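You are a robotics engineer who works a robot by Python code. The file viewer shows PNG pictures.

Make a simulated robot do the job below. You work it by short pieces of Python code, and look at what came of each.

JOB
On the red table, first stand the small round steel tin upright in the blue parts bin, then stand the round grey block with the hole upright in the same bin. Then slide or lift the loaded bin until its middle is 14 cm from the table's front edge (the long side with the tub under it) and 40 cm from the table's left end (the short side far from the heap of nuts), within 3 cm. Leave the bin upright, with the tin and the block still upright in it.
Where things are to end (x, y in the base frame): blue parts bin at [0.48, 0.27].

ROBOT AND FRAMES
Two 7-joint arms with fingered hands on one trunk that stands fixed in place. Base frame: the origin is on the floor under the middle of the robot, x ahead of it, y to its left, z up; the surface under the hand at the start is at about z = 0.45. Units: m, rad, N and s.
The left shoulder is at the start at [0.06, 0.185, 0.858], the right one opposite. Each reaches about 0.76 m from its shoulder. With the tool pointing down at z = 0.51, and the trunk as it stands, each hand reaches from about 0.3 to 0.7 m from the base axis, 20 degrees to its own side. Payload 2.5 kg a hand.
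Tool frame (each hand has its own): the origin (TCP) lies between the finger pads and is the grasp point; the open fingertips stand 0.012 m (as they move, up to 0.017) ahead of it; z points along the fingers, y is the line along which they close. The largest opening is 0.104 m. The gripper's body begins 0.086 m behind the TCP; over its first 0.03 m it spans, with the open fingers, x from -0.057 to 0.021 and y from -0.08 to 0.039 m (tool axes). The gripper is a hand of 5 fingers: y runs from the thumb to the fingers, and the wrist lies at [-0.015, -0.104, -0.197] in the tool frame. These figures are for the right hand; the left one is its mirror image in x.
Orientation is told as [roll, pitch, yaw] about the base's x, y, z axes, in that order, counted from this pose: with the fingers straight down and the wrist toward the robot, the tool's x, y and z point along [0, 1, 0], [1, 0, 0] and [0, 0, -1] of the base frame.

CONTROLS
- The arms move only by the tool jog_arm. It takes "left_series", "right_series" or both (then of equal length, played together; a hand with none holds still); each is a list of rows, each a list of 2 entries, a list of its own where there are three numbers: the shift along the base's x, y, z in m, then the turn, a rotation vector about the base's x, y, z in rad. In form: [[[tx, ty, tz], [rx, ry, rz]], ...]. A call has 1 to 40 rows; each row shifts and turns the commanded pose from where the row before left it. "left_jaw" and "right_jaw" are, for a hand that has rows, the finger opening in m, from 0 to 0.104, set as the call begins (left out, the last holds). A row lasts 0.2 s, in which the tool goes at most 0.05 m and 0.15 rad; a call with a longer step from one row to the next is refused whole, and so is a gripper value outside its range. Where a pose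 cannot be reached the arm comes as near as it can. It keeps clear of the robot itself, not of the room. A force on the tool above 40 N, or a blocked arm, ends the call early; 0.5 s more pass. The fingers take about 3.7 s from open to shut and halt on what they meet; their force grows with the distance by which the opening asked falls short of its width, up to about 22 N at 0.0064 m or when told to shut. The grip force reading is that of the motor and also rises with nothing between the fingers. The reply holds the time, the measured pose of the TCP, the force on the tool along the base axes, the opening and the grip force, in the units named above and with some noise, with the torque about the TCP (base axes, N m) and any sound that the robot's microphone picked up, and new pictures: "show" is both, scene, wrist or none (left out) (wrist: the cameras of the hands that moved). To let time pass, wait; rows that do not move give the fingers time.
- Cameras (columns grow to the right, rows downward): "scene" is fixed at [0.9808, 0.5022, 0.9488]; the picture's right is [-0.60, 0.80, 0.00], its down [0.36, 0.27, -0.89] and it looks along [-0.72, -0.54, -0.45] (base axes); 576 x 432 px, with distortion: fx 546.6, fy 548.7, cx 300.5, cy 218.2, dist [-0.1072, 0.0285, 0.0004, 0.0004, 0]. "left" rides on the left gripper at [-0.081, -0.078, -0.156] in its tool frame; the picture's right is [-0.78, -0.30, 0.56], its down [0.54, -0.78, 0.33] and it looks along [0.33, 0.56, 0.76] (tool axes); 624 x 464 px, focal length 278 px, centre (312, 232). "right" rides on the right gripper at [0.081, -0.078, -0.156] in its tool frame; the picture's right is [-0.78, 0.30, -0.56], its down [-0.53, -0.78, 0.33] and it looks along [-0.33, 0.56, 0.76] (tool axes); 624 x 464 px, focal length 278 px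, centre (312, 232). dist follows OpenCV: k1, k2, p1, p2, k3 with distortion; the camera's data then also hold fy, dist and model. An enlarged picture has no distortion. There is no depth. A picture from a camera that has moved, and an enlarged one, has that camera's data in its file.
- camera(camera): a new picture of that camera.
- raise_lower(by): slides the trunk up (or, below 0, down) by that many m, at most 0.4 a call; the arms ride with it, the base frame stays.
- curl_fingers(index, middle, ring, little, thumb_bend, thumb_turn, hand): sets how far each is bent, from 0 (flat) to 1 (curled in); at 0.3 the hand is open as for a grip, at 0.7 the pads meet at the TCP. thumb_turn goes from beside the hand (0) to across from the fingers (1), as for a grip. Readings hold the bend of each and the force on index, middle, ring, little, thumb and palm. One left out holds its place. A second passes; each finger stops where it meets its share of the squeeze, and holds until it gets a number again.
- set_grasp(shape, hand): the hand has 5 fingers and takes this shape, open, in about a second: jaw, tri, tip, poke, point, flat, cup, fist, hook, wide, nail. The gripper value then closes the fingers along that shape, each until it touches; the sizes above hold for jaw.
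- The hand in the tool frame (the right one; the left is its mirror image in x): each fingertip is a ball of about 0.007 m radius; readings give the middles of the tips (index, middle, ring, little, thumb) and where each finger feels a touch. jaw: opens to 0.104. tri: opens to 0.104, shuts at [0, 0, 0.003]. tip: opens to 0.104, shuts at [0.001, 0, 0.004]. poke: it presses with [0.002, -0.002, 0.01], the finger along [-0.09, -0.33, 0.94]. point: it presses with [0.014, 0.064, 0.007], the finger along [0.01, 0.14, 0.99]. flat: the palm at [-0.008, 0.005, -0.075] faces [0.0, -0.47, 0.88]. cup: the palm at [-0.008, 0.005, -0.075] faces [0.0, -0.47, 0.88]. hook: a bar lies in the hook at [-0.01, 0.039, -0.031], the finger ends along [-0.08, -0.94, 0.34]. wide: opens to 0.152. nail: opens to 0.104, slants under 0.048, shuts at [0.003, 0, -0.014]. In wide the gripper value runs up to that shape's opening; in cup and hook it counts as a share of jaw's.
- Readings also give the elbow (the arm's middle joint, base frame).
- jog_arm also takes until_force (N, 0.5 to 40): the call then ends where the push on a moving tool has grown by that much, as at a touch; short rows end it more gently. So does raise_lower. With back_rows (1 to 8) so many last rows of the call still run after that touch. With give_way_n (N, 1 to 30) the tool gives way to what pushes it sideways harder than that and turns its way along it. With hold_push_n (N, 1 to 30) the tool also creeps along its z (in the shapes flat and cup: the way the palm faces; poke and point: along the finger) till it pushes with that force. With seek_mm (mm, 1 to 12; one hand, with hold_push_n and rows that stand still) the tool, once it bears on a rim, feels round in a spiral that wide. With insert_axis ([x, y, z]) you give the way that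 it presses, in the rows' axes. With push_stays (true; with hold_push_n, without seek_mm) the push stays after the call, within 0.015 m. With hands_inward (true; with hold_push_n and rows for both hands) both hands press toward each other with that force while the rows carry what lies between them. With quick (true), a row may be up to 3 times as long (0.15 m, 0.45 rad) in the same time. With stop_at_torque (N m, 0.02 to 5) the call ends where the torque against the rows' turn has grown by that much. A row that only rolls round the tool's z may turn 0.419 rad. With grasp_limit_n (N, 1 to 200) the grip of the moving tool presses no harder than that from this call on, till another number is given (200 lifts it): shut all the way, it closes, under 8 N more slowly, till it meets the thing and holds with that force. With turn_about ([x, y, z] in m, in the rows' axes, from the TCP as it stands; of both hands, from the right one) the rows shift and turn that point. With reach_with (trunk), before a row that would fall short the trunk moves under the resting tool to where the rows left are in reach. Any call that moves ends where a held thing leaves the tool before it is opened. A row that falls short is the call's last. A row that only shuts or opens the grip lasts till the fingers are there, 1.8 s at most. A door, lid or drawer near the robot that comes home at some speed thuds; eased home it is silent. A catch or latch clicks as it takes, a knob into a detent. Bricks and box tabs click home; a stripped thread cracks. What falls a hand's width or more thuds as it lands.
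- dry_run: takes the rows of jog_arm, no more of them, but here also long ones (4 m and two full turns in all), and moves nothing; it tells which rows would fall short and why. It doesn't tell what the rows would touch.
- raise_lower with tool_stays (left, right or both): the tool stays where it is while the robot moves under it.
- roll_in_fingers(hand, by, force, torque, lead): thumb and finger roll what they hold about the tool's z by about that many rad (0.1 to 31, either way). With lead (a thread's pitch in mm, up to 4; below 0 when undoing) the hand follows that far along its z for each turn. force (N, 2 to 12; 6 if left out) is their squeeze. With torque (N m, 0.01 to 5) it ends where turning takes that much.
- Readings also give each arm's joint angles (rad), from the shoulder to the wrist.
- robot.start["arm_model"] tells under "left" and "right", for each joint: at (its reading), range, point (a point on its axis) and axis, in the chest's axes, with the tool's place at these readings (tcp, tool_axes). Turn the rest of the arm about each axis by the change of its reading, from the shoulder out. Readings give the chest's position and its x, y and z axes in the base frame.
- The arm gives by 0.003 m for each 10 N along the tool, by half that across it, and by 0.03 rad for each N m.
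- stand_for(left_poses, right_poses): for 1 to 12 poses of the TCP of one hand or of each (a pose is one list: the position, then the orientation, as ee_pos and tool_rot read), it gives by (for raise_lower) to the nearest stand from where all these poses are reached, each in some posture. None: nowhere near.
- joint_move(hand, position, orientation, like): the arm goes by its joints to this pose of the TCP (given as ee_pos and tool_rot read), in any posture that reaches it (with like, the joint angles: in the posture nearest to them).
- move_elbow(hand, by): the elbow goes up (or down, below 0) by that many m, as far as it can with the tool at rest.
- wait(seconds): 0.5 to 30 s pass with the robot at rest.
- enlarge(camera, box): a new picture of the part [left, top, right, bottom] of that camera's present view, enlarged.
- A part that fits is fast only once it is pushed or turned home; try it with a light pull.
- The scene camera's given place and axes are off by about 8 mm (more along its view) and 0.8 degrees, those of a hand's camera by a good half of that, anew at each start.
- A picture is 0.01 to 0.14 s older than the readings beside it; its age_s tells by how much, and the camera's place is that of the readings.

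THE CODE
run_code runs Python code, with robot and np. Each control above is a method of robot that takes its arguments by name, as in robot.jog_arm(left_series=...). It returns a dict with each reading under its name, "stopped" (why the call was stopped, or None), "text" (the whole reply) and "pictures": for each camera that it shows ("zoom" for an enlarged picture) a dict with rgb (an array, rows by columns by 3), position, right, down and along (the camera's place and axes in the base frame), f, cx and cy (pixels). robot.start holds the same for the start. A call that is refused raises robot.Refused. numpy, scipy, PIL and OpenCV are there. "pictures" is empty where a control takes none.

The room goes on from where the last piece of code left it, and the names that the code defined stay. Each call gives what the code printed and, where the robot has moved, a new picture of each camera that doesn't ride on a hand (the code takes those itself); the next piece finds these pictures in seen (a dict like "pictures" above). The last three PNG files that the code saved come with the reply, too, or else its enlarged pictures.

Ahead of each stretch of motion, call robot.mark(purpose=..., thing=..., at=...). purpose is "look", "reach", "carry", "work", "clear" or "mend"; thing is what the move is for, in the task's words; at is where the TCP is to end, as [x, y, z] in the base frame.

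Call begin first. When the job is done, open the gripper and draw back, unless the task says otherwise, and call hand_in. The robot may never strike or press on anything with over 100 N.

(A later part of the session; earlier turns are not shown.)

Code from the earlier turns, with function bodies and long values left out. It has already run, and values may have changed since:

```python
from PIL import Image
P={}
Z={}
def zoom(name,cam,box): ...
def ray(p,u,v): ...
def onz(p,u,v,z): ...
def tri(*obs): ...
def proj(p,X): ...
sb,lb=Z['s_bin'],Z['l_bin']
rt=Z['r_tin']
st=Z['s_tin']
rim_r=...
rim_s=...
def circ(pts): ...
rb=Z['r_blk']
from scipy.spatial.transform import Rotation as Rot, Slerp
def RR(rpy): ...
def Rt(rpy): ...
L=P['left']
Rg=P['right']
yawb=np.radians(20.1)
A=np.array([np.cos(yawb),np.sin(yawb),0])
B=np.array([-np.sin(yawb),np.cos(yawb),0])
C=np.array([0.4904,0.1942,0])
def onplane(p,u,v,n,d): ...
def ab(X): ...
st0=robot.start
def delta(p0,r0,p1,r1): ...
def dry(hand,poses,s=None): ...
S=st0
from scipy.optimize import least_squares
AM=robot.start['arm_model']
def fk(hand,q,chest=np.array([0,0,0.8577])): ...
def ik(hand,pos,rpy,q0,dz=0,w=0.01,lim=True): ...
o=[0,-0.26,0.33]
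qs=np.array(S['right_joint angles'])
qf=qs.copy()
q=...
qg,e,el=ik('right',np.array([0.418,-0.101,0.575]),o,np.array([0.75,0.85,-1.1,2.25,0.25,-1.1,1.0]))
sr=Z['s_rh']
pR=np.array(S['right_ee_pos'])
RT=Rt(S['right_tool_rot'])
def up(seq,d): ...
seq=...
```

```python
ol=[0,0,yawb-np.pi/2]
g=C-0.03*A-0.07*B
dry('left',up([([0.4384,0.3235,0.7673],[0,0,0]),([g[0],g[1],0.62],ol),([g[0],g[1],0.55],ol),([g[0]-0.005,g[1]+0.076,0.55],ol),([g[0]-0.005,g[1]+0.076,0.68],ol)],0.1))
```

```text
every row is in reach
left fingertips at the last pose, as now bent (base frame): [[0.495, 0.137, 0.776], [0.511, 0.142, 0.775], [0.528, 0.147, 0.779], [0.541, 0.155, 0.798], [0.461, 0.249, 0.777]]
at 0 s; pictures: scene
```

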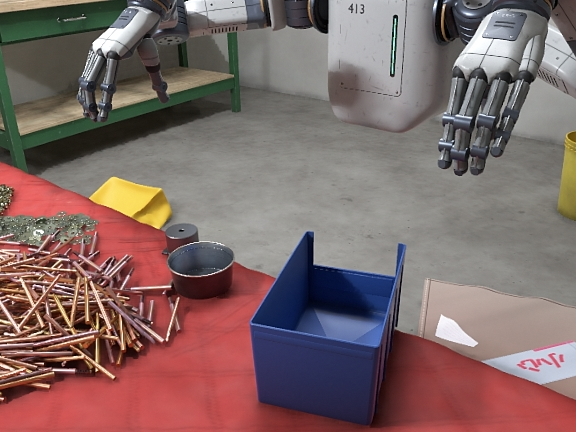

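```python
from scipy.interpolate import CubicSpline, PchipInterpolator
def rows_for(hand,wps,step=0.035,astep=0.11,nmin=3,s=None):
    s=s or S
    ps=[np.array(s[hand+'_ee_pos'],float)]+[np.array(w[0],float) for w in wps]
    rs=Rot.concatenate([RR(s[hand+'_tool_rot'])]+[RR(w[1]) for w in wps])
    d=[max(np.linalg.norm(ps[i+1]-ps[i])/step,(rs[i+1]*rs[i].inv()).magnitude()/astep,1e-3) for i in range(len(wps))]
    t=np.r_[0,np.cumsum(d)]
    n=max(nmin,int(np.ceil(t[-1]+1.4)))
    w=np.ones(n)
    if n>=3: w[0]=w[-1]=0.45
    if n>=6: w[1]=w[-2]=0.85
    tt=np.r_[0,np.cumsum(w)]/w.sum()*t[-1];tt[-1]=t[-1]
    Pp=PchipInterpolator(t,np.array(ps))(tt);Rr=Slerp(t,rs)(tt)
    return [[list(map(float,Pp[i+1]-Pp[i])),list(map(float,(Rr[i+1]*Rr[i].inv()).as_rotvec()))] for i in range(n)]
def rep(r,hand):
    global S
    S=r
    print('stopped:',r['stopped'],'t',r['time_s'])
    for k in ('ee_pos','tool_rot','wrist_force','moment','grip_width','gripper_force','finger forces','fingertips','joint angles'): print(' ',k,r[hand+'_'+k])
    for k in r:
        if k not in robot.start: print(' ',k,r[k])
ZR=[[0,0,0],[0,0,0]]
def move(hand,wps,jaw=None,step=0.035,astep=0.11,nmin=3,still=0,**kw):
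    a={hand+'_series':rows_for(hand,wps,step,astep,nmin)+[ZR]*still}
    if jaw is not None:a[hand+'_jaw']=jaw
    r=robot.jog_arm(**a,**kw);rep(r,hand);return r
def snap(c,name):
    p=robot.camera(camera=c)['pictures'][c];P[name]=p
    Image.fromarray(p['rgb']).resize((p['rgb'].shape[1]*2,p['rgb'].shape[0]*2),Image.LANCZOS).save(name+'.png');return p
o=[0,-0.26,0.35]
TIN=np.array([0.473,-0.082,0]);gt=TIN-0.0515*A
robot.mark(purpose='reach',thing='small round steel tin',at=[float(gt[0]),float(gt[1]),0.487])
r=robot.set_grasp(shape='tri',hand='right');rep(r,'right')
r=robot.raise_lower(by=-0.10,tool_stays='left');rep(r,'right');print(r['left_ee_pos'],r['chest position'])
r=move('right',[([gt[0],gt[1],0.535],o)],jaw=0.036,step=0.018)
print(r['right_bend'],r['chest position'])
snap('right','r1');zoom('s1','scene',[130,130,330,305]);
```

```text
stopped: None t 0.9
  ee_pos [0.5034, -0.17, 0.7484]
  tool_rot [0.0, 0.0, 0.0]
  wrist_force [0.3, 0.3, 1.1]
  moment [-0.01, -0.02, 0.01]
  grip_width 0.1018
  gripper_force 0.0
  finger forces [0.1, 0.1, 0.0, 0.0, 0.0, 0.0]
  fingertips [[0.009, 0.0583, 0.003], [-0.0092, 0.0586, 0.0042], [-0.025, -0.0075, -0.0502], [-0.0368, -0.0078, -0.0559], [0.0009, -0.0588, 0.0019]]
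  joint angles [1.391, 0.82, -1.005, 1.854, -2.103, 1.623, -2.279]
stopped: None t 3.0
  ee_pos [0.5033, -0.1706, 0.6497]
  tool_rot [0.0, 0.0, 0.0]
  wrist_force [0.2, -0.1, -0.1]
  moment [0.0, 0.02, 0.02]
  grip_width 0.1018
  gripper_force 0.1
  finger forces [0.0, 0.0, 0.0, 0.1, 0.0, 0.0]
  fingertips [[0.009, 0.0583, 0.003], [-0.0092, 0.0586, 0.0042], [-0.0256, -0.0074, -0.0543], [-0.0368, -0.0086, -0.0625], [0.0006, -0.0607, 0.0025]]
  joint angles [1.388, 0.82, -1.002, 1.854, -2.105, 1.625, -2.281]
[0.4374, 0.3238, 0.7674] [0.0013, 0.0005, 0.7584]
stopped: None t 5.9
  ee_pos [0.4254, -0.0968, 0.5342]
  tool_rot [-0.001, -0.262, 0.353]
  wrist_force [-0.1, 0.4, -0.8]
  moment [-0.01, 0.01, 0.0]
  grip_width 0.035
  gripper_force 0.0
  finger forces [0.1, 0.0, 0.0, 0.0, 0.0, 0.1]
  fingertips [[0.0088, 0.0252, 0.0038], [-0.0089, 0.025, 0.0033], [-0.0256, -0.0074, -0.0543], [-0.036, -0.0086, -0.0611], [-0.0001, -0.0259, 0.0034]]
  joint angles [0.934, 1.018, -1.154, 2.372, -2.644, 1.161, -2.117]
  right joints allow a turn about the tool's z of [0.873, -0.524]
[0.56, 0.57, 0.95, 0.96, 0.56, 1.0] [0.0013, 0.0005, 0.7584]
s1 (435, 576, 3) {'position': array([0.9808, 0.5022, 0.9488]), 'right': array([-0.5981,  0.8015,  0.    ]), 'down': array([ 0.3577,  0.2669, -0.8949]), 'along': array([-0.7172, -0.5352, -0.4463]), 'f': 1345.9, 'cx': 464.3, 'cy': 219.3, 'age_s': 0.101}
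at 6 s; pictures: scene, r1.png, s1.png
```

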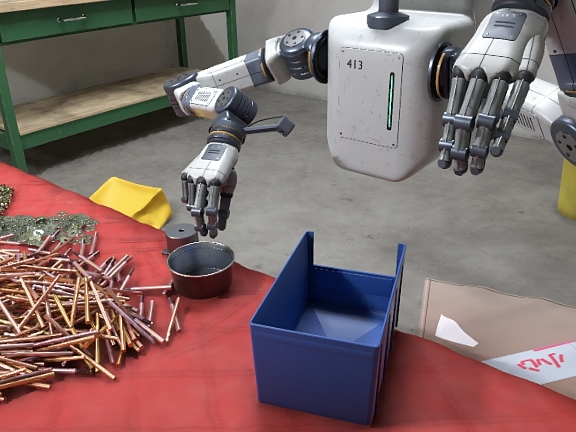

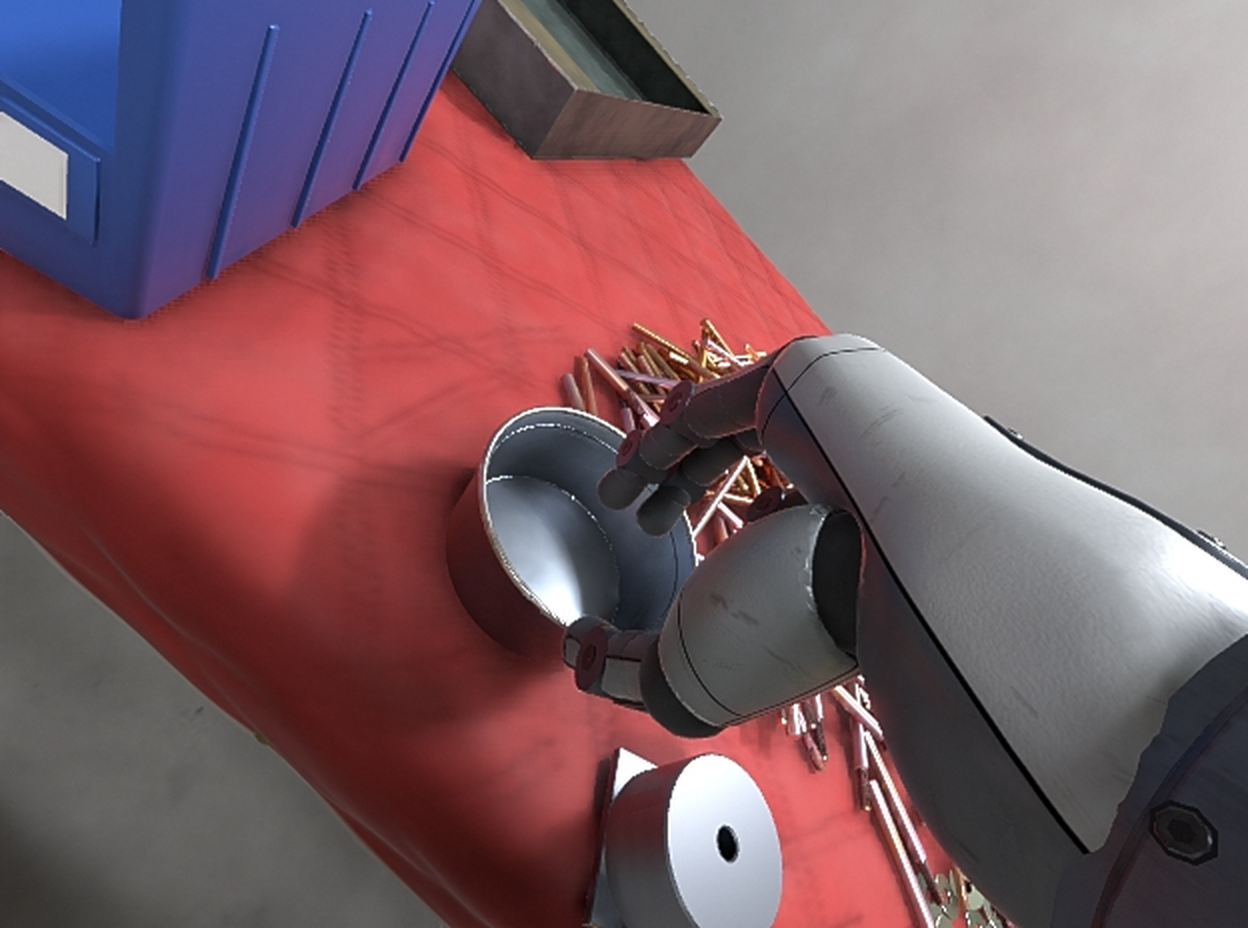

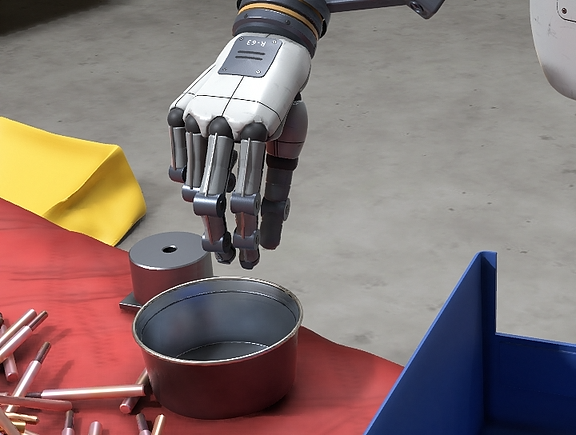

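```python
def cor(p,c):
    M=np.array([p['right'],p['down'],p['along']]).T
    M2=M@Rot.from_rotvec(c[3:]).as_matrix()
    q=dict(p);q['position']=np.array(p['position'])+M@c[:3];q['right'],q['down'],q['along']=M2.T;return q
def tips(s,h): return np.array(s[h+'_fingertips'])@Rt(s[h+'_tool_rot']).T+np.array(s[h+'_ee_pos'])
S1=S;r1=P['r1'];s1=Z['s1']
T1=tips(S1,'right');T0=tips(st0,'right');TL=tips(st0,'left')
known=[('s',s1,(249,257),T1[0]),('s',s1,(225,255),T1[1]),('s',s1,(270,240),T1[4]),('r',r1,(309,245),T1[0]),('r',r1,(328.5,258),T1[1]),
 ('s',sr,(172,391),T0[0]),('s',sr,(375,333),T0[4]),('s',Z['s_lh'],(186,384),TL[0]),('s',Z['s_lh'],(223,398),TL[1]),('s',Z['s_lh'],(261,397),TL[2]),('s',Z['s_lh'],(309,356),TL[3]),
 ('l',L,(295,219.5),TL[0]),('l',L,(345,386),TL[4])]
free=[[('s',st,(187,109)),('r',rb,(336.5,246)),('r',r1,(364,421.5))],
 [('r',Rg,(103,67)),('l',L,(407,128.5)),('r',r1,(266.5,79))],
 [('r',Rg,(102,30)),('l',L,(396,105)),('r',r1,(288.5,45))],
 [('r',rb,(203,86)),('r',r1,(310.5,374))],
 [('r',rb,(451,89)),('s',Z['s_blk'],(82,323))]]
binobs=[('s',sb,(126,207),(1,-1,1)),('s',sb,(385,256),(1,1,1)),('s',sb,(440,49),(-1,1,1)),('s',sb,(241,23),(-1,-1,1)),('s',sb,(141,369),(1,-1,0)),('s',sb,(370,421),(1,1,0)),
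 ('l',lb,(257,27),(1,-1,1)),('l',lb,(122,187),(1,1,1)),('l',lb,(456,440),(-1,1,1)),('r',r1,(67.5,159.5),(-1,-1,0))]
rim_r1=[(u/2,v/2) for u,v in [(481,480),(492,440),(520,413),(555,406),(595,415),(486,535),(510,578),(545,614),(697,550)]]
rims=[('r',rt,rim_r),('s',st,rim_s),('r',r1,rim_r1)]
def unpack(x): return dict(s=x[:6],r=x[6:12],l=x[12:18]),x[18:25],x[25:29],x[29:].reshape(-1,3)
def binpt(b,k):
    a=np.array([np.cos(b[2]),np.sin(b[2]),0]);bb=np.array([-a[1],a[0],0])
    return np.array([b[0],b[1],b[5]+k[2]*b[6]])+k[0]*b[3]*a+k[1]*b[4]*bb
def err(c,p,uv,X):
    o_,d=ray(cor(p,c),*uv);v=X-o_;return (v-d*(v@d))
def res(x):
    c,b,t,F=unpack(x);out=[c['s'][:3]/0.006,c['s'][3:]/0.01,c['r'][:3]/0.003,c['r'][3:]/0.006,c['l'][:3]/0.003,c['l'][3:]/0.006]
    for k,p,uv,X in known: out.append(err(c[k],p,uv,X)/0.0015)
    for obs,X in zip(free,F):
        for k,p,uv in obs: out.append(err(c[k],p,uv,X)/0.0012)
    for k,p,uv,kk in binobs: out.append(err(c[k],p,uv,binpt(b,kk))/0.0015)
    for k,p,pts in rims:
        q=cor(p,c[k]);out.append(np.array([np.linalg.norm(onz(q,*uv,t[2])[:2]-t[:2])-t[3] for uv in pts])/0.002)
    return np.concatenate(out)
x0=np.r_[np.zeros(18),0.49,0.194,yawb,0.115,0.072,0.45,0.126,0.473,-0.082,0.5,0.057,np.concatenate([tri(*[(p,*uv) for k,p,uv in ob])[0] for ob in free])]
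sol=least_squares(res,x0,x_scale=0.01);CAL,b,t,F=unpack(sol.x)
print(sol.cost,CAL,'\nbin',b,'\ntin',t,'\n',F)
```

```text
17.720788921610467 {'s': array([ 0.0039, -0.0032, -0.0085, -0.0004, -0.0092,  0.0041]), 'r': array([-0.0004,  0.001 ,  0.007 , -0.005 , -0.003 , -0.0067]), 'l': array([ 0.001 , -0.0028,  0.0025,  0.0008,  0.0065,  0.003 ])} 
bin [0.4909 0.1914 0.3498 0.1138 0.0716 0.4559 0.1212] 
tin [ 0.4719 -0.0861  0.5011  0.0563] 
 [[ 0.4117 -0.2024  0.4911]
 [ 0.7804  0.1636  0.455 ]
 [ 0.7811  0.1631  0.5229]
 [ 0.4306 -0.1651  0.4557]
 [ 0.45   -0.22    0.4561]]
at 6 s; pictures: none, as the robot has not moved
```

```python
TIN=np.array([0.472,-0.0855,0]);gt=TIN-0.0515*A
r=move('right',[([gt[0],gt[1],0.487],o)],jaw=0.026,step=0.018)
r=robot.jog_arm(right_series=[ZR],right_jaw=0.0);rep(r,'right')
print(r['text'])
snap('right','r2');zoom('s2','scene',[130,150,300,305]);
```

```text
stopped: None t 7.2
  ee_pos [0.4238, -0.1051, 0.4882]
  tool_rot [0.001, -0.261, 0.353]
  wrist_force [-0.5, 0.3, 0.8]
  moment [-0.01, 0.01, 0.01]
  grip_width 0.0236
  gripper_force 0.1
  finger forces [0.0, 0.0, 0.0, 0.0, 0.0, 0.0]
  fingertips [[0.009, 0.0198, 0.004], [-0.0097, 0.0194, 0.0038], [-0.0256, -0.0074, -0.0543], [-0.036, -0.0081, -0.0617], [-0.0005, -0.0204, 0.0034]]
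  joint angles [0.801, 1.033, -1.21, 2.313, -2.819, 1.038, -2.079]
  right joints allow a turn about the tool's z of [0.0, -0.524]
stopped: None t 8.5
  ee_pos [0.4238, -0.1051, 0.4883]
  tool_rot [-0.001, -0.261, 0.353]
  wrist_force [-0.9, 0.3, -0.5]
  moment [0.02, -0.01, -0.02]
  grip_width 0.0
  gripper_force 22.2
  finger forces [6.3, 5.7, 0.1, 0.0, 12.2, 0.0]
  fingertips [[0.0093, 0.0056, 0.0041], [-0.0098, 0.006, 0.0041], [-0.0251, -0.0066, -0.0555], [-0.0356, -0.0077, -0.0624], [0.0, -0.0078, 0.0028]]
  joint angles [0.803, 1.033, -1.21, 2.313, -2.817, 1.04, -2.079]
  left_mean force [0.27, 0.05, 0.09]
  right_mean force [0.15, -0.02, 0.42]
  right_touch [[0.0108, 0.0012, 0.0042], [-0.0087, 0.0015, 0.0029], None, None, [0.0014, -0.0024, 0.0034]]
  right joints allow a turn about the tool's z of [0.0, -0.524]
time_s: 8.5
left_ee_pos: [0.4381, 0.3233, 0.7669]
left_tool_rot: [0.0, 0.001, 0.0]
left_wrist_force: [0.5, 0.2, -1.4]
left_mean force: [0.27, 0.05, 0.09]
left_moment: [-0.02, 0.01, 0.0]
left_grip_width: 0.1037
left_gripper_force: 0.1
left_shape: jaw
left_bend: [0.3, 0.3, 0.3, 0.3, 0.3, 0.97]
left_finger forces: [0.0, 0.0, 0.1, 0.0, 0.1, 0.1]
left_fingertips: [[-0.0057, 0.058, 0.0023], [0.0116, 0.0593, 0.0041], [0.0278, 0.061, 0.0007], [0.0434, 0.057, -0.0184], [-0.0003, -0.059, 0.0015]]
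left_joint angles: [1.354, 0.998, -0.382, 1.726, 1.175, -2.011, 0.374]
left_elbow: [0.2131, 0.4107, 0.7427]
right_ee_pos: [0.4238, -0.1051, 0.4883]
right_tool_rot: [-0.001, -0.261, 0.353]
right_wrist_force: [-0.9, 0.3, -0.5]
right_mean force: [0.15, -0.02, 0.42]
right_moment: [0.02, -0.01, -0.02]
right_grip_width: 0.0
right_gripper_force: 22.2
right_shape: tri
right_bend: [0.7, 0.7, 0.96, 0.97, 0.69, 1.0]
right_finger forces: [6.3, 5.7, 0.1, 0.0, 12.2, 0.0]
right_fingertips: [[0.0093, 0.0056, 0.0041], [-0.0098, 0.006, 0.0041], [-0.0251, -0.0066, -0.0555], [-0.0356, -0.0077, -0.0624], [0.0, -0.0078, 0.0028]]
right_touch: [[0.0108, 0.0012, 0.0042], [-0.0087, 0.0015, 0.0029], -, -, [0.0014, -0.0024, 0.0034]]
right_joint angles: [0.803, 1.033, -1.21, 2.313, -2.817, 1.04, -2.079]
right_elbow: [0.1758, -0.408, 0.655]
right joints allow a turn about the tool's z of: [0.0, -0.524]
trunk travel left (down, up): [-0.153, 0.787]
chest position: [0.0013, 0.0005, 0.7583]
chest axes: [[1.0, 0.0, 0.0], [0.0, 1.0, 0.0], [0.0, 0.0, 1.0]]
s2 (435, 576, 3) {'position': array([0.9808, 0.5022, 0.9488]), 'right': array([-0.5981,  0.8015,  0.    ]), 'down': array([ 0.3577,  0.2669, -0.8949]), 'along': array([-0.7172, -0.5352, -0.4463]), 'f': 1520.3, 'cx': 528.9, 'cy': 191.4, 'age_s': 0.076}
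at 9 s; pictures: scene, r2.png, s2.png
```

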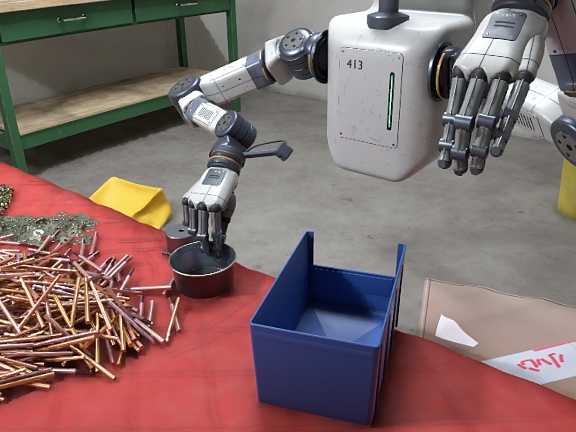

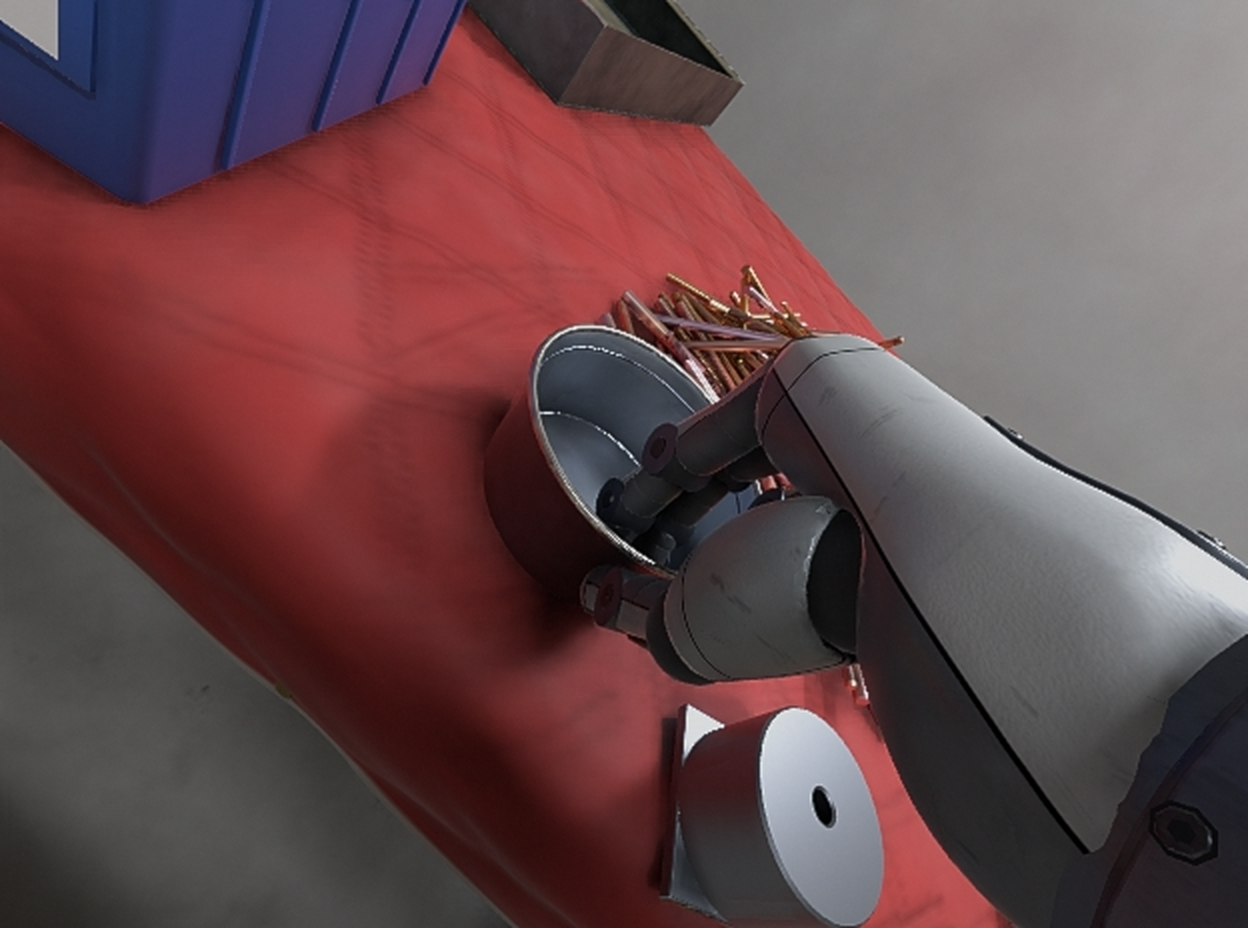

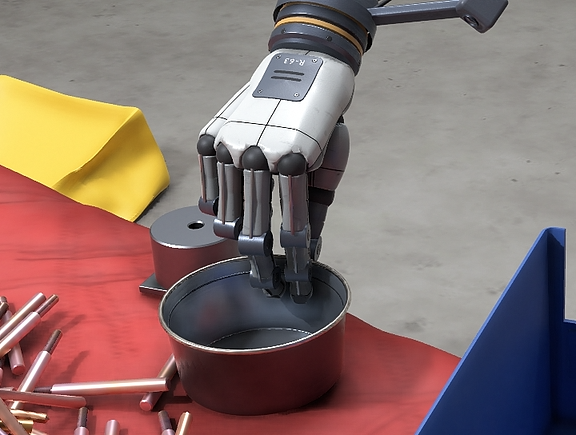

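```python
S2=S
C=np.array([0.4909,0.1914,0])
pt=C-0.003*A
robot.mark(purpose='carry',thing='small round steel tin',at=[float(pt[0]),float(pt[1]),0.491])
dry('right',[([0.424,-0.10,0.56],o),([0.44,0.0,0.645],o),([0.482,0.188,0.645],o),([0.488,0.19,0.49],o)])
r=move('right',[([0.4235,-0.101,0.55],o)],step=0.018)
snap('right','r3');zoom('s3','scene',[130,150,300,305]);
```

```text
every row is in reach
right fingertips at the last pose, as now bent (base frame): [[0.489, 0.201, 0.486], [0.496, 0.184, 0.486], [0.475, 0.16, 0.541], [0.477, 0.148, 0.547], [0.48, 0.188, 0.484]]
stopped: None t 10.0
  ee_pos [0.4223, -0.101, 0.5491]
  tool_rot [-0.002, -0.259, 0.343]
  wrist_force [0.2, 0.7, -0.6]
  moment [-0.03, 0.02, 0.0]
  grip_width 0.0
  gripper_force 21.8
  finger forces [11.6, 11.4, 0.0, 0.0, 21.5, 0.0]
  fingertips [[0.0109, 0.0036, 0.0036], [-0.007, 0.0068, 0.0038], [-0.0254, -0.0052, -0.0653], [-0.0375, -0.0052, -0.0701], [0.0, -0.0072, 0.0022]]
  joint angles [0.963, 1.03, -1.126, 2.396, -2.588, 1.197, -2.121]
  right_touch [[0.0118, 0.0007, 0.0027], [-0.0088, 0.003, 0.0031], None, None, [0.0013, -0.0025, 0.0032]]
  right joints allow a turn about the tool's z of [0.873, -0.524]
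s3 (435, 576, 3) {'position': array([0.9808, 0.5022, 0.9488]), 'right': array([-0.5981,  0.8015,  0.    ]), 'down': array([ 0.3577,  0.2669, -0.8949]), 'along': array([-0.7172, -0.5352, -0.4463]), 'f': 1520.3, 'cx': 528.9, 'cy': 191.4, 'age_s': 0.104}
at 10 s; pictures: scene, r3.png, s3.png
```

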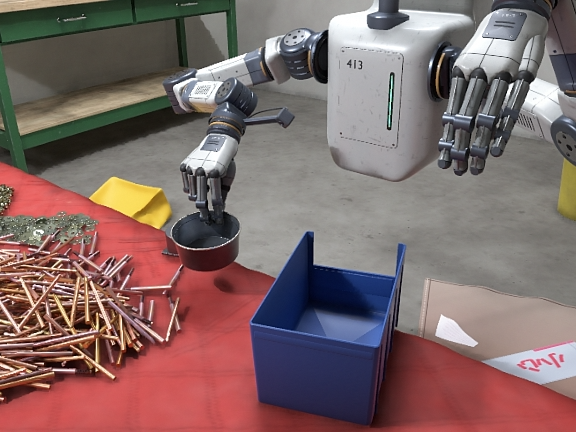

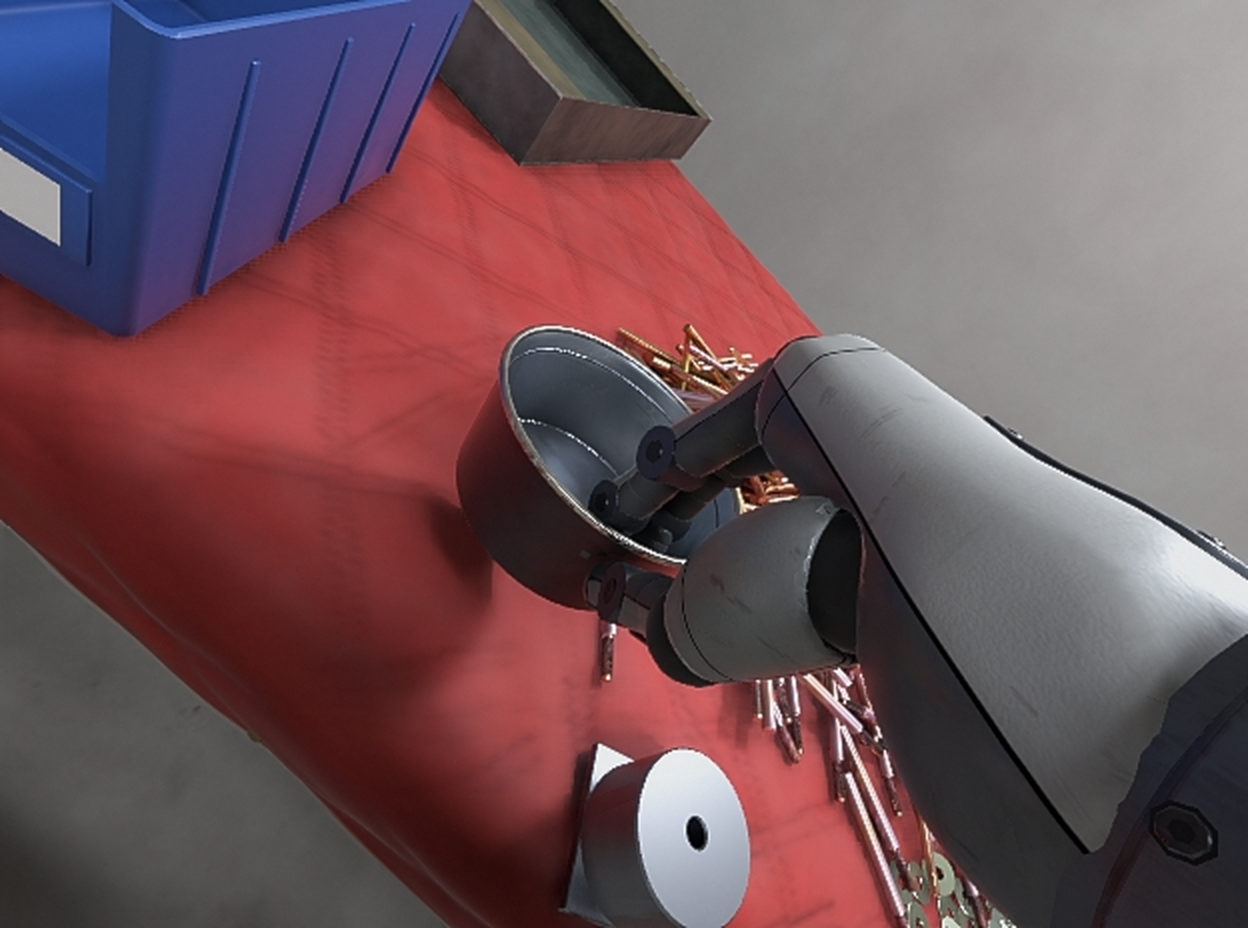

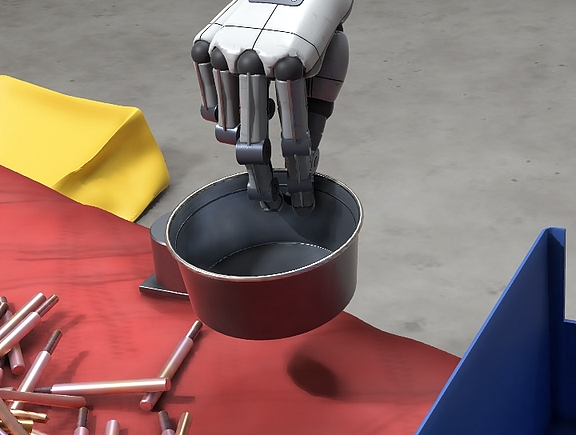

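```python
S3=S;r2=P['r2'];r3=P['r3'];s3=Z['s3']
free[0]+=[('r',r2,(412,403.5)),('r',r3,(348.5,416))]
free[1]+=[('r',r2,(279,52.5)),('r',r3,(260.5,82))]
free[2]+=[('r',r2,(303,12.5)),('r',r3,(280.5,48.5))]
free[3]+=[('r',r2,(344,352.5)),('r',r3,(299.5,372))]
binobs+=[('r',r2,(72,102)),('r',r3,(63,168.5))][:0]+[('r',r2,(72,102),(-1,-1,0)),('r',r3,(63,168.5),(-1,-1,0)),('r',r3,(86.5,19),(-1,-1,1))]
sol=least_squares(res,sol.x,x_scale=0.01);CAL,b,t,F=unpack(sol.x)
print(sol.cost,CAL,'\nbin',b,'\ntin',t,'\n',F)
def fitrim(obs,x0,rad):
    def f(x):
        n=np.array([x[3],x[4],1]);n/=np.linalg.norm(n);out=[]
        for k,p,pts in obs:
            q=cor(p,CAL[k])
            out+=[np.linalg.norm(onplane(q,*uv,n,n@x[:3])-x[:3])-rad for uv in pts]
        return np.array(out)*1000
    s=least_squares(f,np.r_[x0,0,0]);return s.x,np.sqrt(np.mean(s.fun**2))
x,e=fitrim([('r',r3,[(u/2,v/2) for u,v in [(499,375),(512,337),(548,324),(600,337),(650,367),(690,408),(510,425),(545,485),(590,525),(640,553),(680,565),(743,500)]]),('s',s3,[(166,231),(180,202),(220,179),(325,175),(355,193),(364,215),(350,246),(305,270),(245,281),(190,267)])],[0.47,-0.08,0.56],t[3])
print(x,e,'tilt along A,B',x[3:]@A[:2],x[3:]@B[:2])
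d=x[:3]-np.array(S['right_ee_pos']);print(d@A,d@B,d[2])
```

```text
27.42821686181653 {'s': array([ 0.003 , -0.0029, -0.0092, -0.0001, -0.008 ,  0.0045]), 'r': array([-0.0005,  0.0006,  0.0061, -0.007 , -0.0014, -0.0059]), 'l': array([ 0.0011, -0.0029,  0.0021, -0.0002,  0.0061,  0.0024])} 
bin [0.4905 0.1912 0.349  0.1144 0.0717 0.456  0.1201] 
tin [ 0.4719 -0.0862  0.5011  0.0564] 
 [[ 0.4112 -0.2025  0.4907]
 [ 0.7818  0.1637  0.4537]
 [ 0.7822  0.1636  0.5218]
 [ 0.43   -0.1652  0.4552]
 [ 0.4494 -0.2205  0.4557]]
[ 0.4661 -0.0723  0.5566  0.0757  0.0657] 1.0160782991360209 tilt along A,B 0.09366102370543301 0.03569146047195881
0.050955391144013366 0.011888561445396621 0.007548512151876463
at 10 s; pictures: none, as the robot has not moved
```

```python
C=np.array([0.4905,0.1912,0])
RT3=Rt(S['right_tool_rot']);tin_t=(x[:3]-np.array(S['right_ee_pos']))@RT3;n=np.array([x[3],x[4],1]);n_t=n/np.linalg.norm(n)@RT3
o2=[0.02,-0.32,0.19]
print('normal',Rt(o2)@n_t)
def tcp_for(a,b_,zr,oo=o2): return C+a*A+b_*B+[0,0,zr]-Rt(oo)@tin_t
p_over=tcp_for(0.039,0,0.645);p_end=tcp_for(0.05,0,0.503)
print(p_over,ab(p_over),p_end,ab(p_end))
wps=[([0.428,-0.065,0.62],[0,-0.28,0.31]),([0.443,0.02,0.648],[0.01,-0.3,0.27]),(p_over,o2)]
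txt=robot.dry_run(right_series=rows_for('right',wps,0.03)+[delta(p_over,o2,p_end,o2)])['text'];print(txt)
if 'every row' in txt:
    robot.mark(purpose='carry',thing='small round steel tin',at=list(map(float,p_end)))
    r=move('right',wps,step=0.03)
    snap('right','r4');snap('left','l4');zoom('s4','scene',[220,100,460,432]);
```

```text
normal [0.0284 0.0213 0.9994]
[0.4802 0.1829 0.6341] [-0.0126 -0.0042  0.6341] [0.4905 0.1867 0.4921] [-0.0016 -0.0042  0.4921]
every row is in reach
right fingertips at the last pose, as now bent (base frame): [[0.493, 0.199, 0.489], [0.5, 0.182, 0.49], [0.471, 0.156, 0.551], [0.472, 0.144, 0.556], [0.484, 0.186, 0.487]]
stopped: None t 13.1
  ee_pos [0.4792, 0.1832, 0.6314]
  tool_rot [0.019, -0.317, 0.197]
  wrist_force [-1.4, -0.1, -0.1]
  moment [0.01, 0.0, -0.03]
  grip_width 0.0
  gripper_force 22.3
  finger forces [17.4, 9.0, 0.0, 0.0, 23.4, 0.0]
  fingertips [[0.0075, 0.0059, 0.0041], [-0.0121, 0.0036, 0.0026], [-0.0244, -0.004, -0.0659], [-0.0375, -0.0052, -0.0701], [0.0028, -0.0065, 0.0019]]
  joint angles [1.681, -0.14, -1.576, 1.501, -2.421, 1.44, -1.621]
  right_touch [[0.0092, 0.0018, 0.0035], [-0.0138, -0.0003, 0.002], None, None, [0.0015, -0.0016, 0.0033]]
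  right joints allow a turn about the tool's z of [0.524, -1.047]
s4 (435, 576, 3) {'position': array([0.9808, 0.5022, 0.9488]), 'right': array([-0.5981,  0.8015,  0.    ]), 'down': array([ 0.3577,  0.2669, -0.8949]), 'along': array([-0.7172, -0.5352, -0.4463]), 'f': 704.4, 'cx': 235.4, 'cy': 153.9, 'age_s': 0.078}
at 13 s; pictures: scene, r4.png, l4.png, s4.png
```

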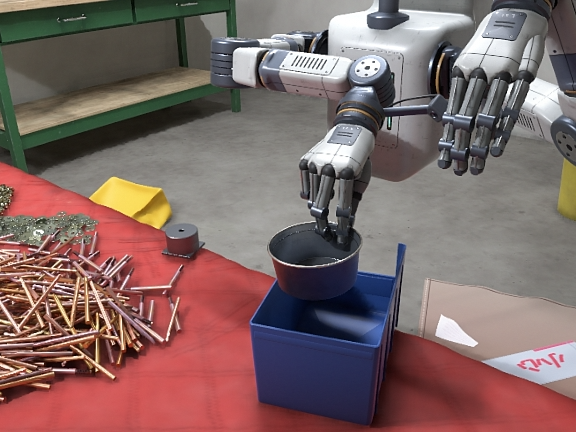

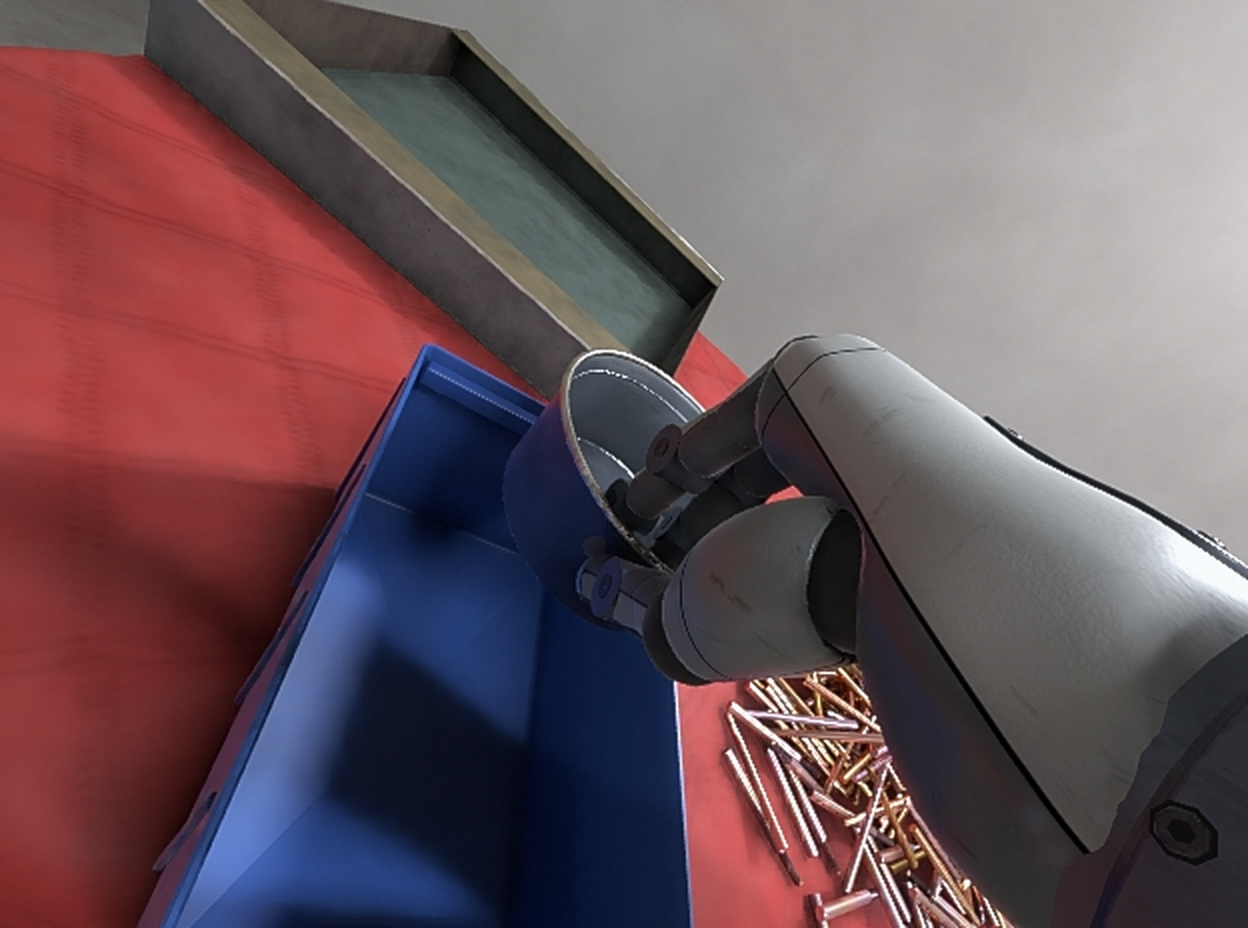

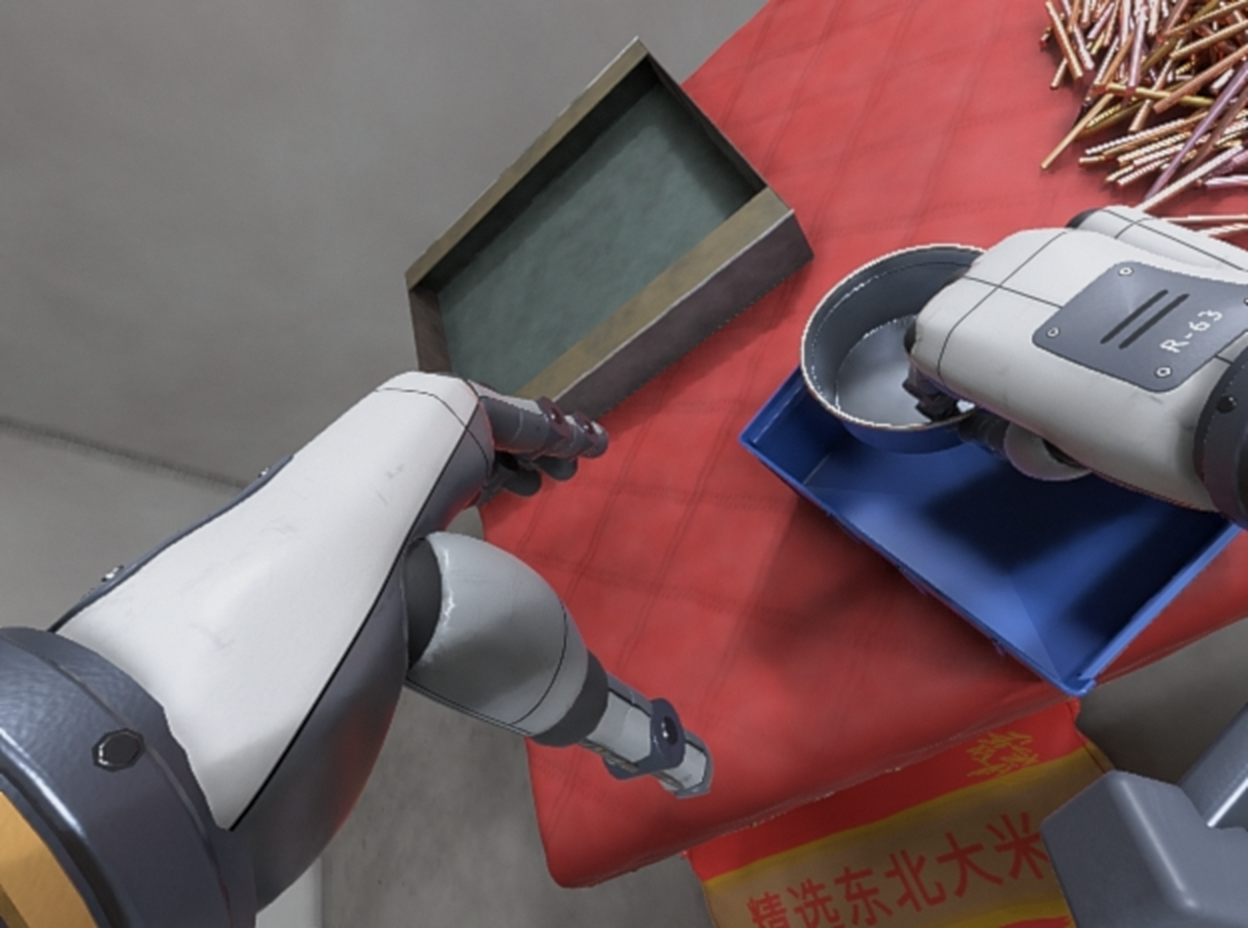

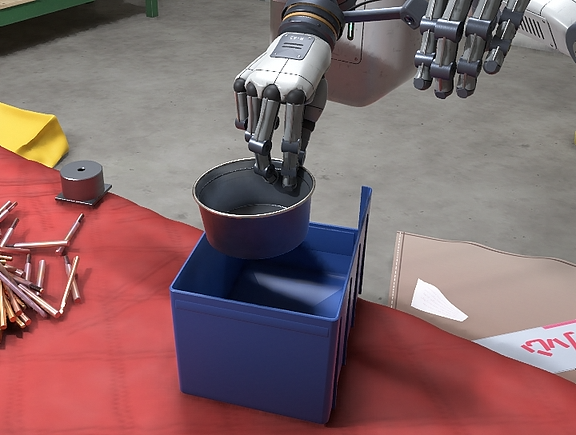

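```python
S4=S;r4=P['r4'];l4=P['l4'];s4=Z['s4']
h=lambda pts:[(u/2,v/2) for u,v in pts]
binobs+=[('r',r4,(212,172),(1,1,1))]
sol=least_squares(res,sol.x,x_scale=0.01);CAL,b,t,F=unpack(sol.x);print(sol.cost,b,t)
obs=[('r',r4,h([(562,400),(570,368),(598,349),(640,360),(680,386),(703,408),(572,455),(597,505),(630,543),(660,567)])),
('s',s4,[(193,191),(205,172),(235,160),(305,168),(316,183),(306,201),(280,212),(245,216),(208,208)]),
('l',l4,h([(800,360),(812,312),(850,273),(900,250),(950,244),(982,250),(812,397),(850,422),(900,431),(950,424)]))]
x,e=fitrim(obs,[0.52,0.2,0.645],t[3]);print(x,e,ab(x[:3]),'tilt',x[3:]@A[:2],x[3:]@B[:2], ab(S['right_ee_pos']))
q=cor(r4,CAL['r'])
print('left wall',[ab(onz(q,u/2,v/2,0.576)) for u,v in [(420,350),(162,920),(176,920)]],'right wall',[ab(onz(q,u/2,v/2,0.576)) for u,v in [(677,690),(692,920)]],'far',[ab(onz(q,u/2,v/2,0.576)) for u,v in [(545,402)]])
zoom('r4z','right',[170,160,310,290]);
```

```text
28.57514538966907 [0.4904 0.1913 0.3513 0.1143 0.0719 0.456  0.12  ] [ 0.472  -0.0863  0.501   0.0563]
[ 0.5286  0.1834  0.6449  0.024  -0.067 ] 0.9189986571243394 [ 0.0331 -0.0204  0.6449] tilt -0.000434465850323795 -0.07114428733262726 [-0.0134 -0.0036  0.6314]
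left wall [array([0.1072, 0.0744, 0.576 ]), array([-0.1034,  0.0744,  0.576 ]), array([-0.1033,  0.072 ,  0.576 ])] right wall [array([-0.0177, -0.0759,  0.576 ]), array([-0.0952, -0.075 ,  0.576 ])] far [array([0.1192, 0.0062, 0.576 ])]
r4z (464, 624, 3) {'position': array([0.344 , 0.2349, 0.7564]), 'right': array([ 0.2635, -0.7514,  0.6049]), 'down': array([-0.5139, -0.64  , -0.5712]), 'along': array([ 0.8164, -0.1604, -0.5548]), 'f': 990.3, 'cx': 569.0, 'cy': 257.0, 'age_s': 0.049}
at 13 s; pictures: r4z.png
```

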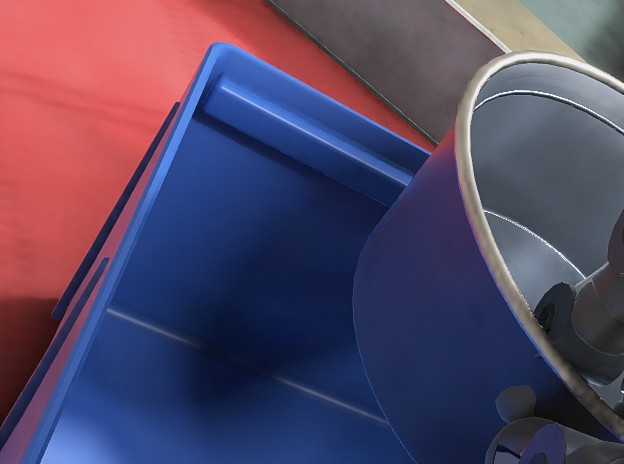

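```python
def sethold(x):
    global tin_t,n_t
    RT=Rt(S['right_tool_rot']);tin_t=(x[:3]-np.array(S['right_ee_pos']))@RT;n=np.array([x[3],x[4],1]);n_t=n/np.linalg.norm(n)@RT
sethold(x)
o2=[-0.035,-0.305,0.36];print(Rt(o2)@n_t)
p1=tcp_for(0.038,0,0.632,o2);p2=tcp_for(0.039,0,0.60,o2);p_end=tcp_for(0.051,0,0.503,o2);print(ab(p1),ab(p_end))
wps=[(p1,o2),(p2,o2)]
txt=robot.dry_run(right_series=rows_for('right',wps,0.014,0.06)+[delta(p2,o2,p_end,o2)])['text'];print(txt)
if 'every row' in txt:
    robot.mark(purpose='carry',thing='small round steel tin',at=list(map(float,p_end)))
    r=move('right',wps,step=0.014,astep=0.06)
    snap('right','r5');snap('left','l5');zoom('s5','scene',[230,180,430,380]);
```

```text
[ 0.027  -0.0102  0.9996]
[-0.0106  0.0091  0.6186] [0.0024 0.0091 0.4896]
every row is in reach
right fingertips at the last pose, as now bent (base frame): [[0.495, 0.21, 0.489], [0.498, 0.19, 0.491], [0.476, 0.171, 0.554], [0.478, 0.159, 0.558], [0.484, 0.201, 0.488]]
stopped: None t 15.0
  ee_pos [0.4785, 0.1954, 0.5889]
  tool_rot [-0.03, -0.306, 0.353]
  wrist_force [1.1, -1.2, -0.6]
  moment [-0.03, 0.01, -0.03]
  grip_width 0.0
  gripper_force 15.4
  finger forces [3.2, 10.5, 0.0, 0.0, 14.0, 0.0]
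  fingertips [[0.0071, -0.0011, 0.0014], [-0.0054, 0.0067, 0.0053], [-0.0244, -0.004, -0.0659], [-0.0375, -0.0052, -0.0701], [-0.011, -0.0025, 0.0006]]
  joint angles [1.616, -0.141, -1.66, 1.478, -2.47, 1.292, -1.695]
  right_touch [[0.0047, -0.0049, 0.0002], [-0.0083, 0.0042, 0.003], None, None, [-0.0074, 0.0009, 0.0016]]
  right joints allow a turn about the tool's z of [0.524, -0.873]
s5 (435, 576, 3) {'position': array([0.9808, 0.5022, 0.9488]), 'right': array([-0.5981,  0.8015,  0.    ]), 'down': array([ 0.3577,  0.2669, -0.8949]), 'along': array([-0.7172, -0.5352, -0.4463]), 'f': 1178.4, 'cx': 223.1, 'cy': 82.5, 'age_s': 0.106}
at 15 s; pictures: scene, r5.png, l5.png, s5.png
```

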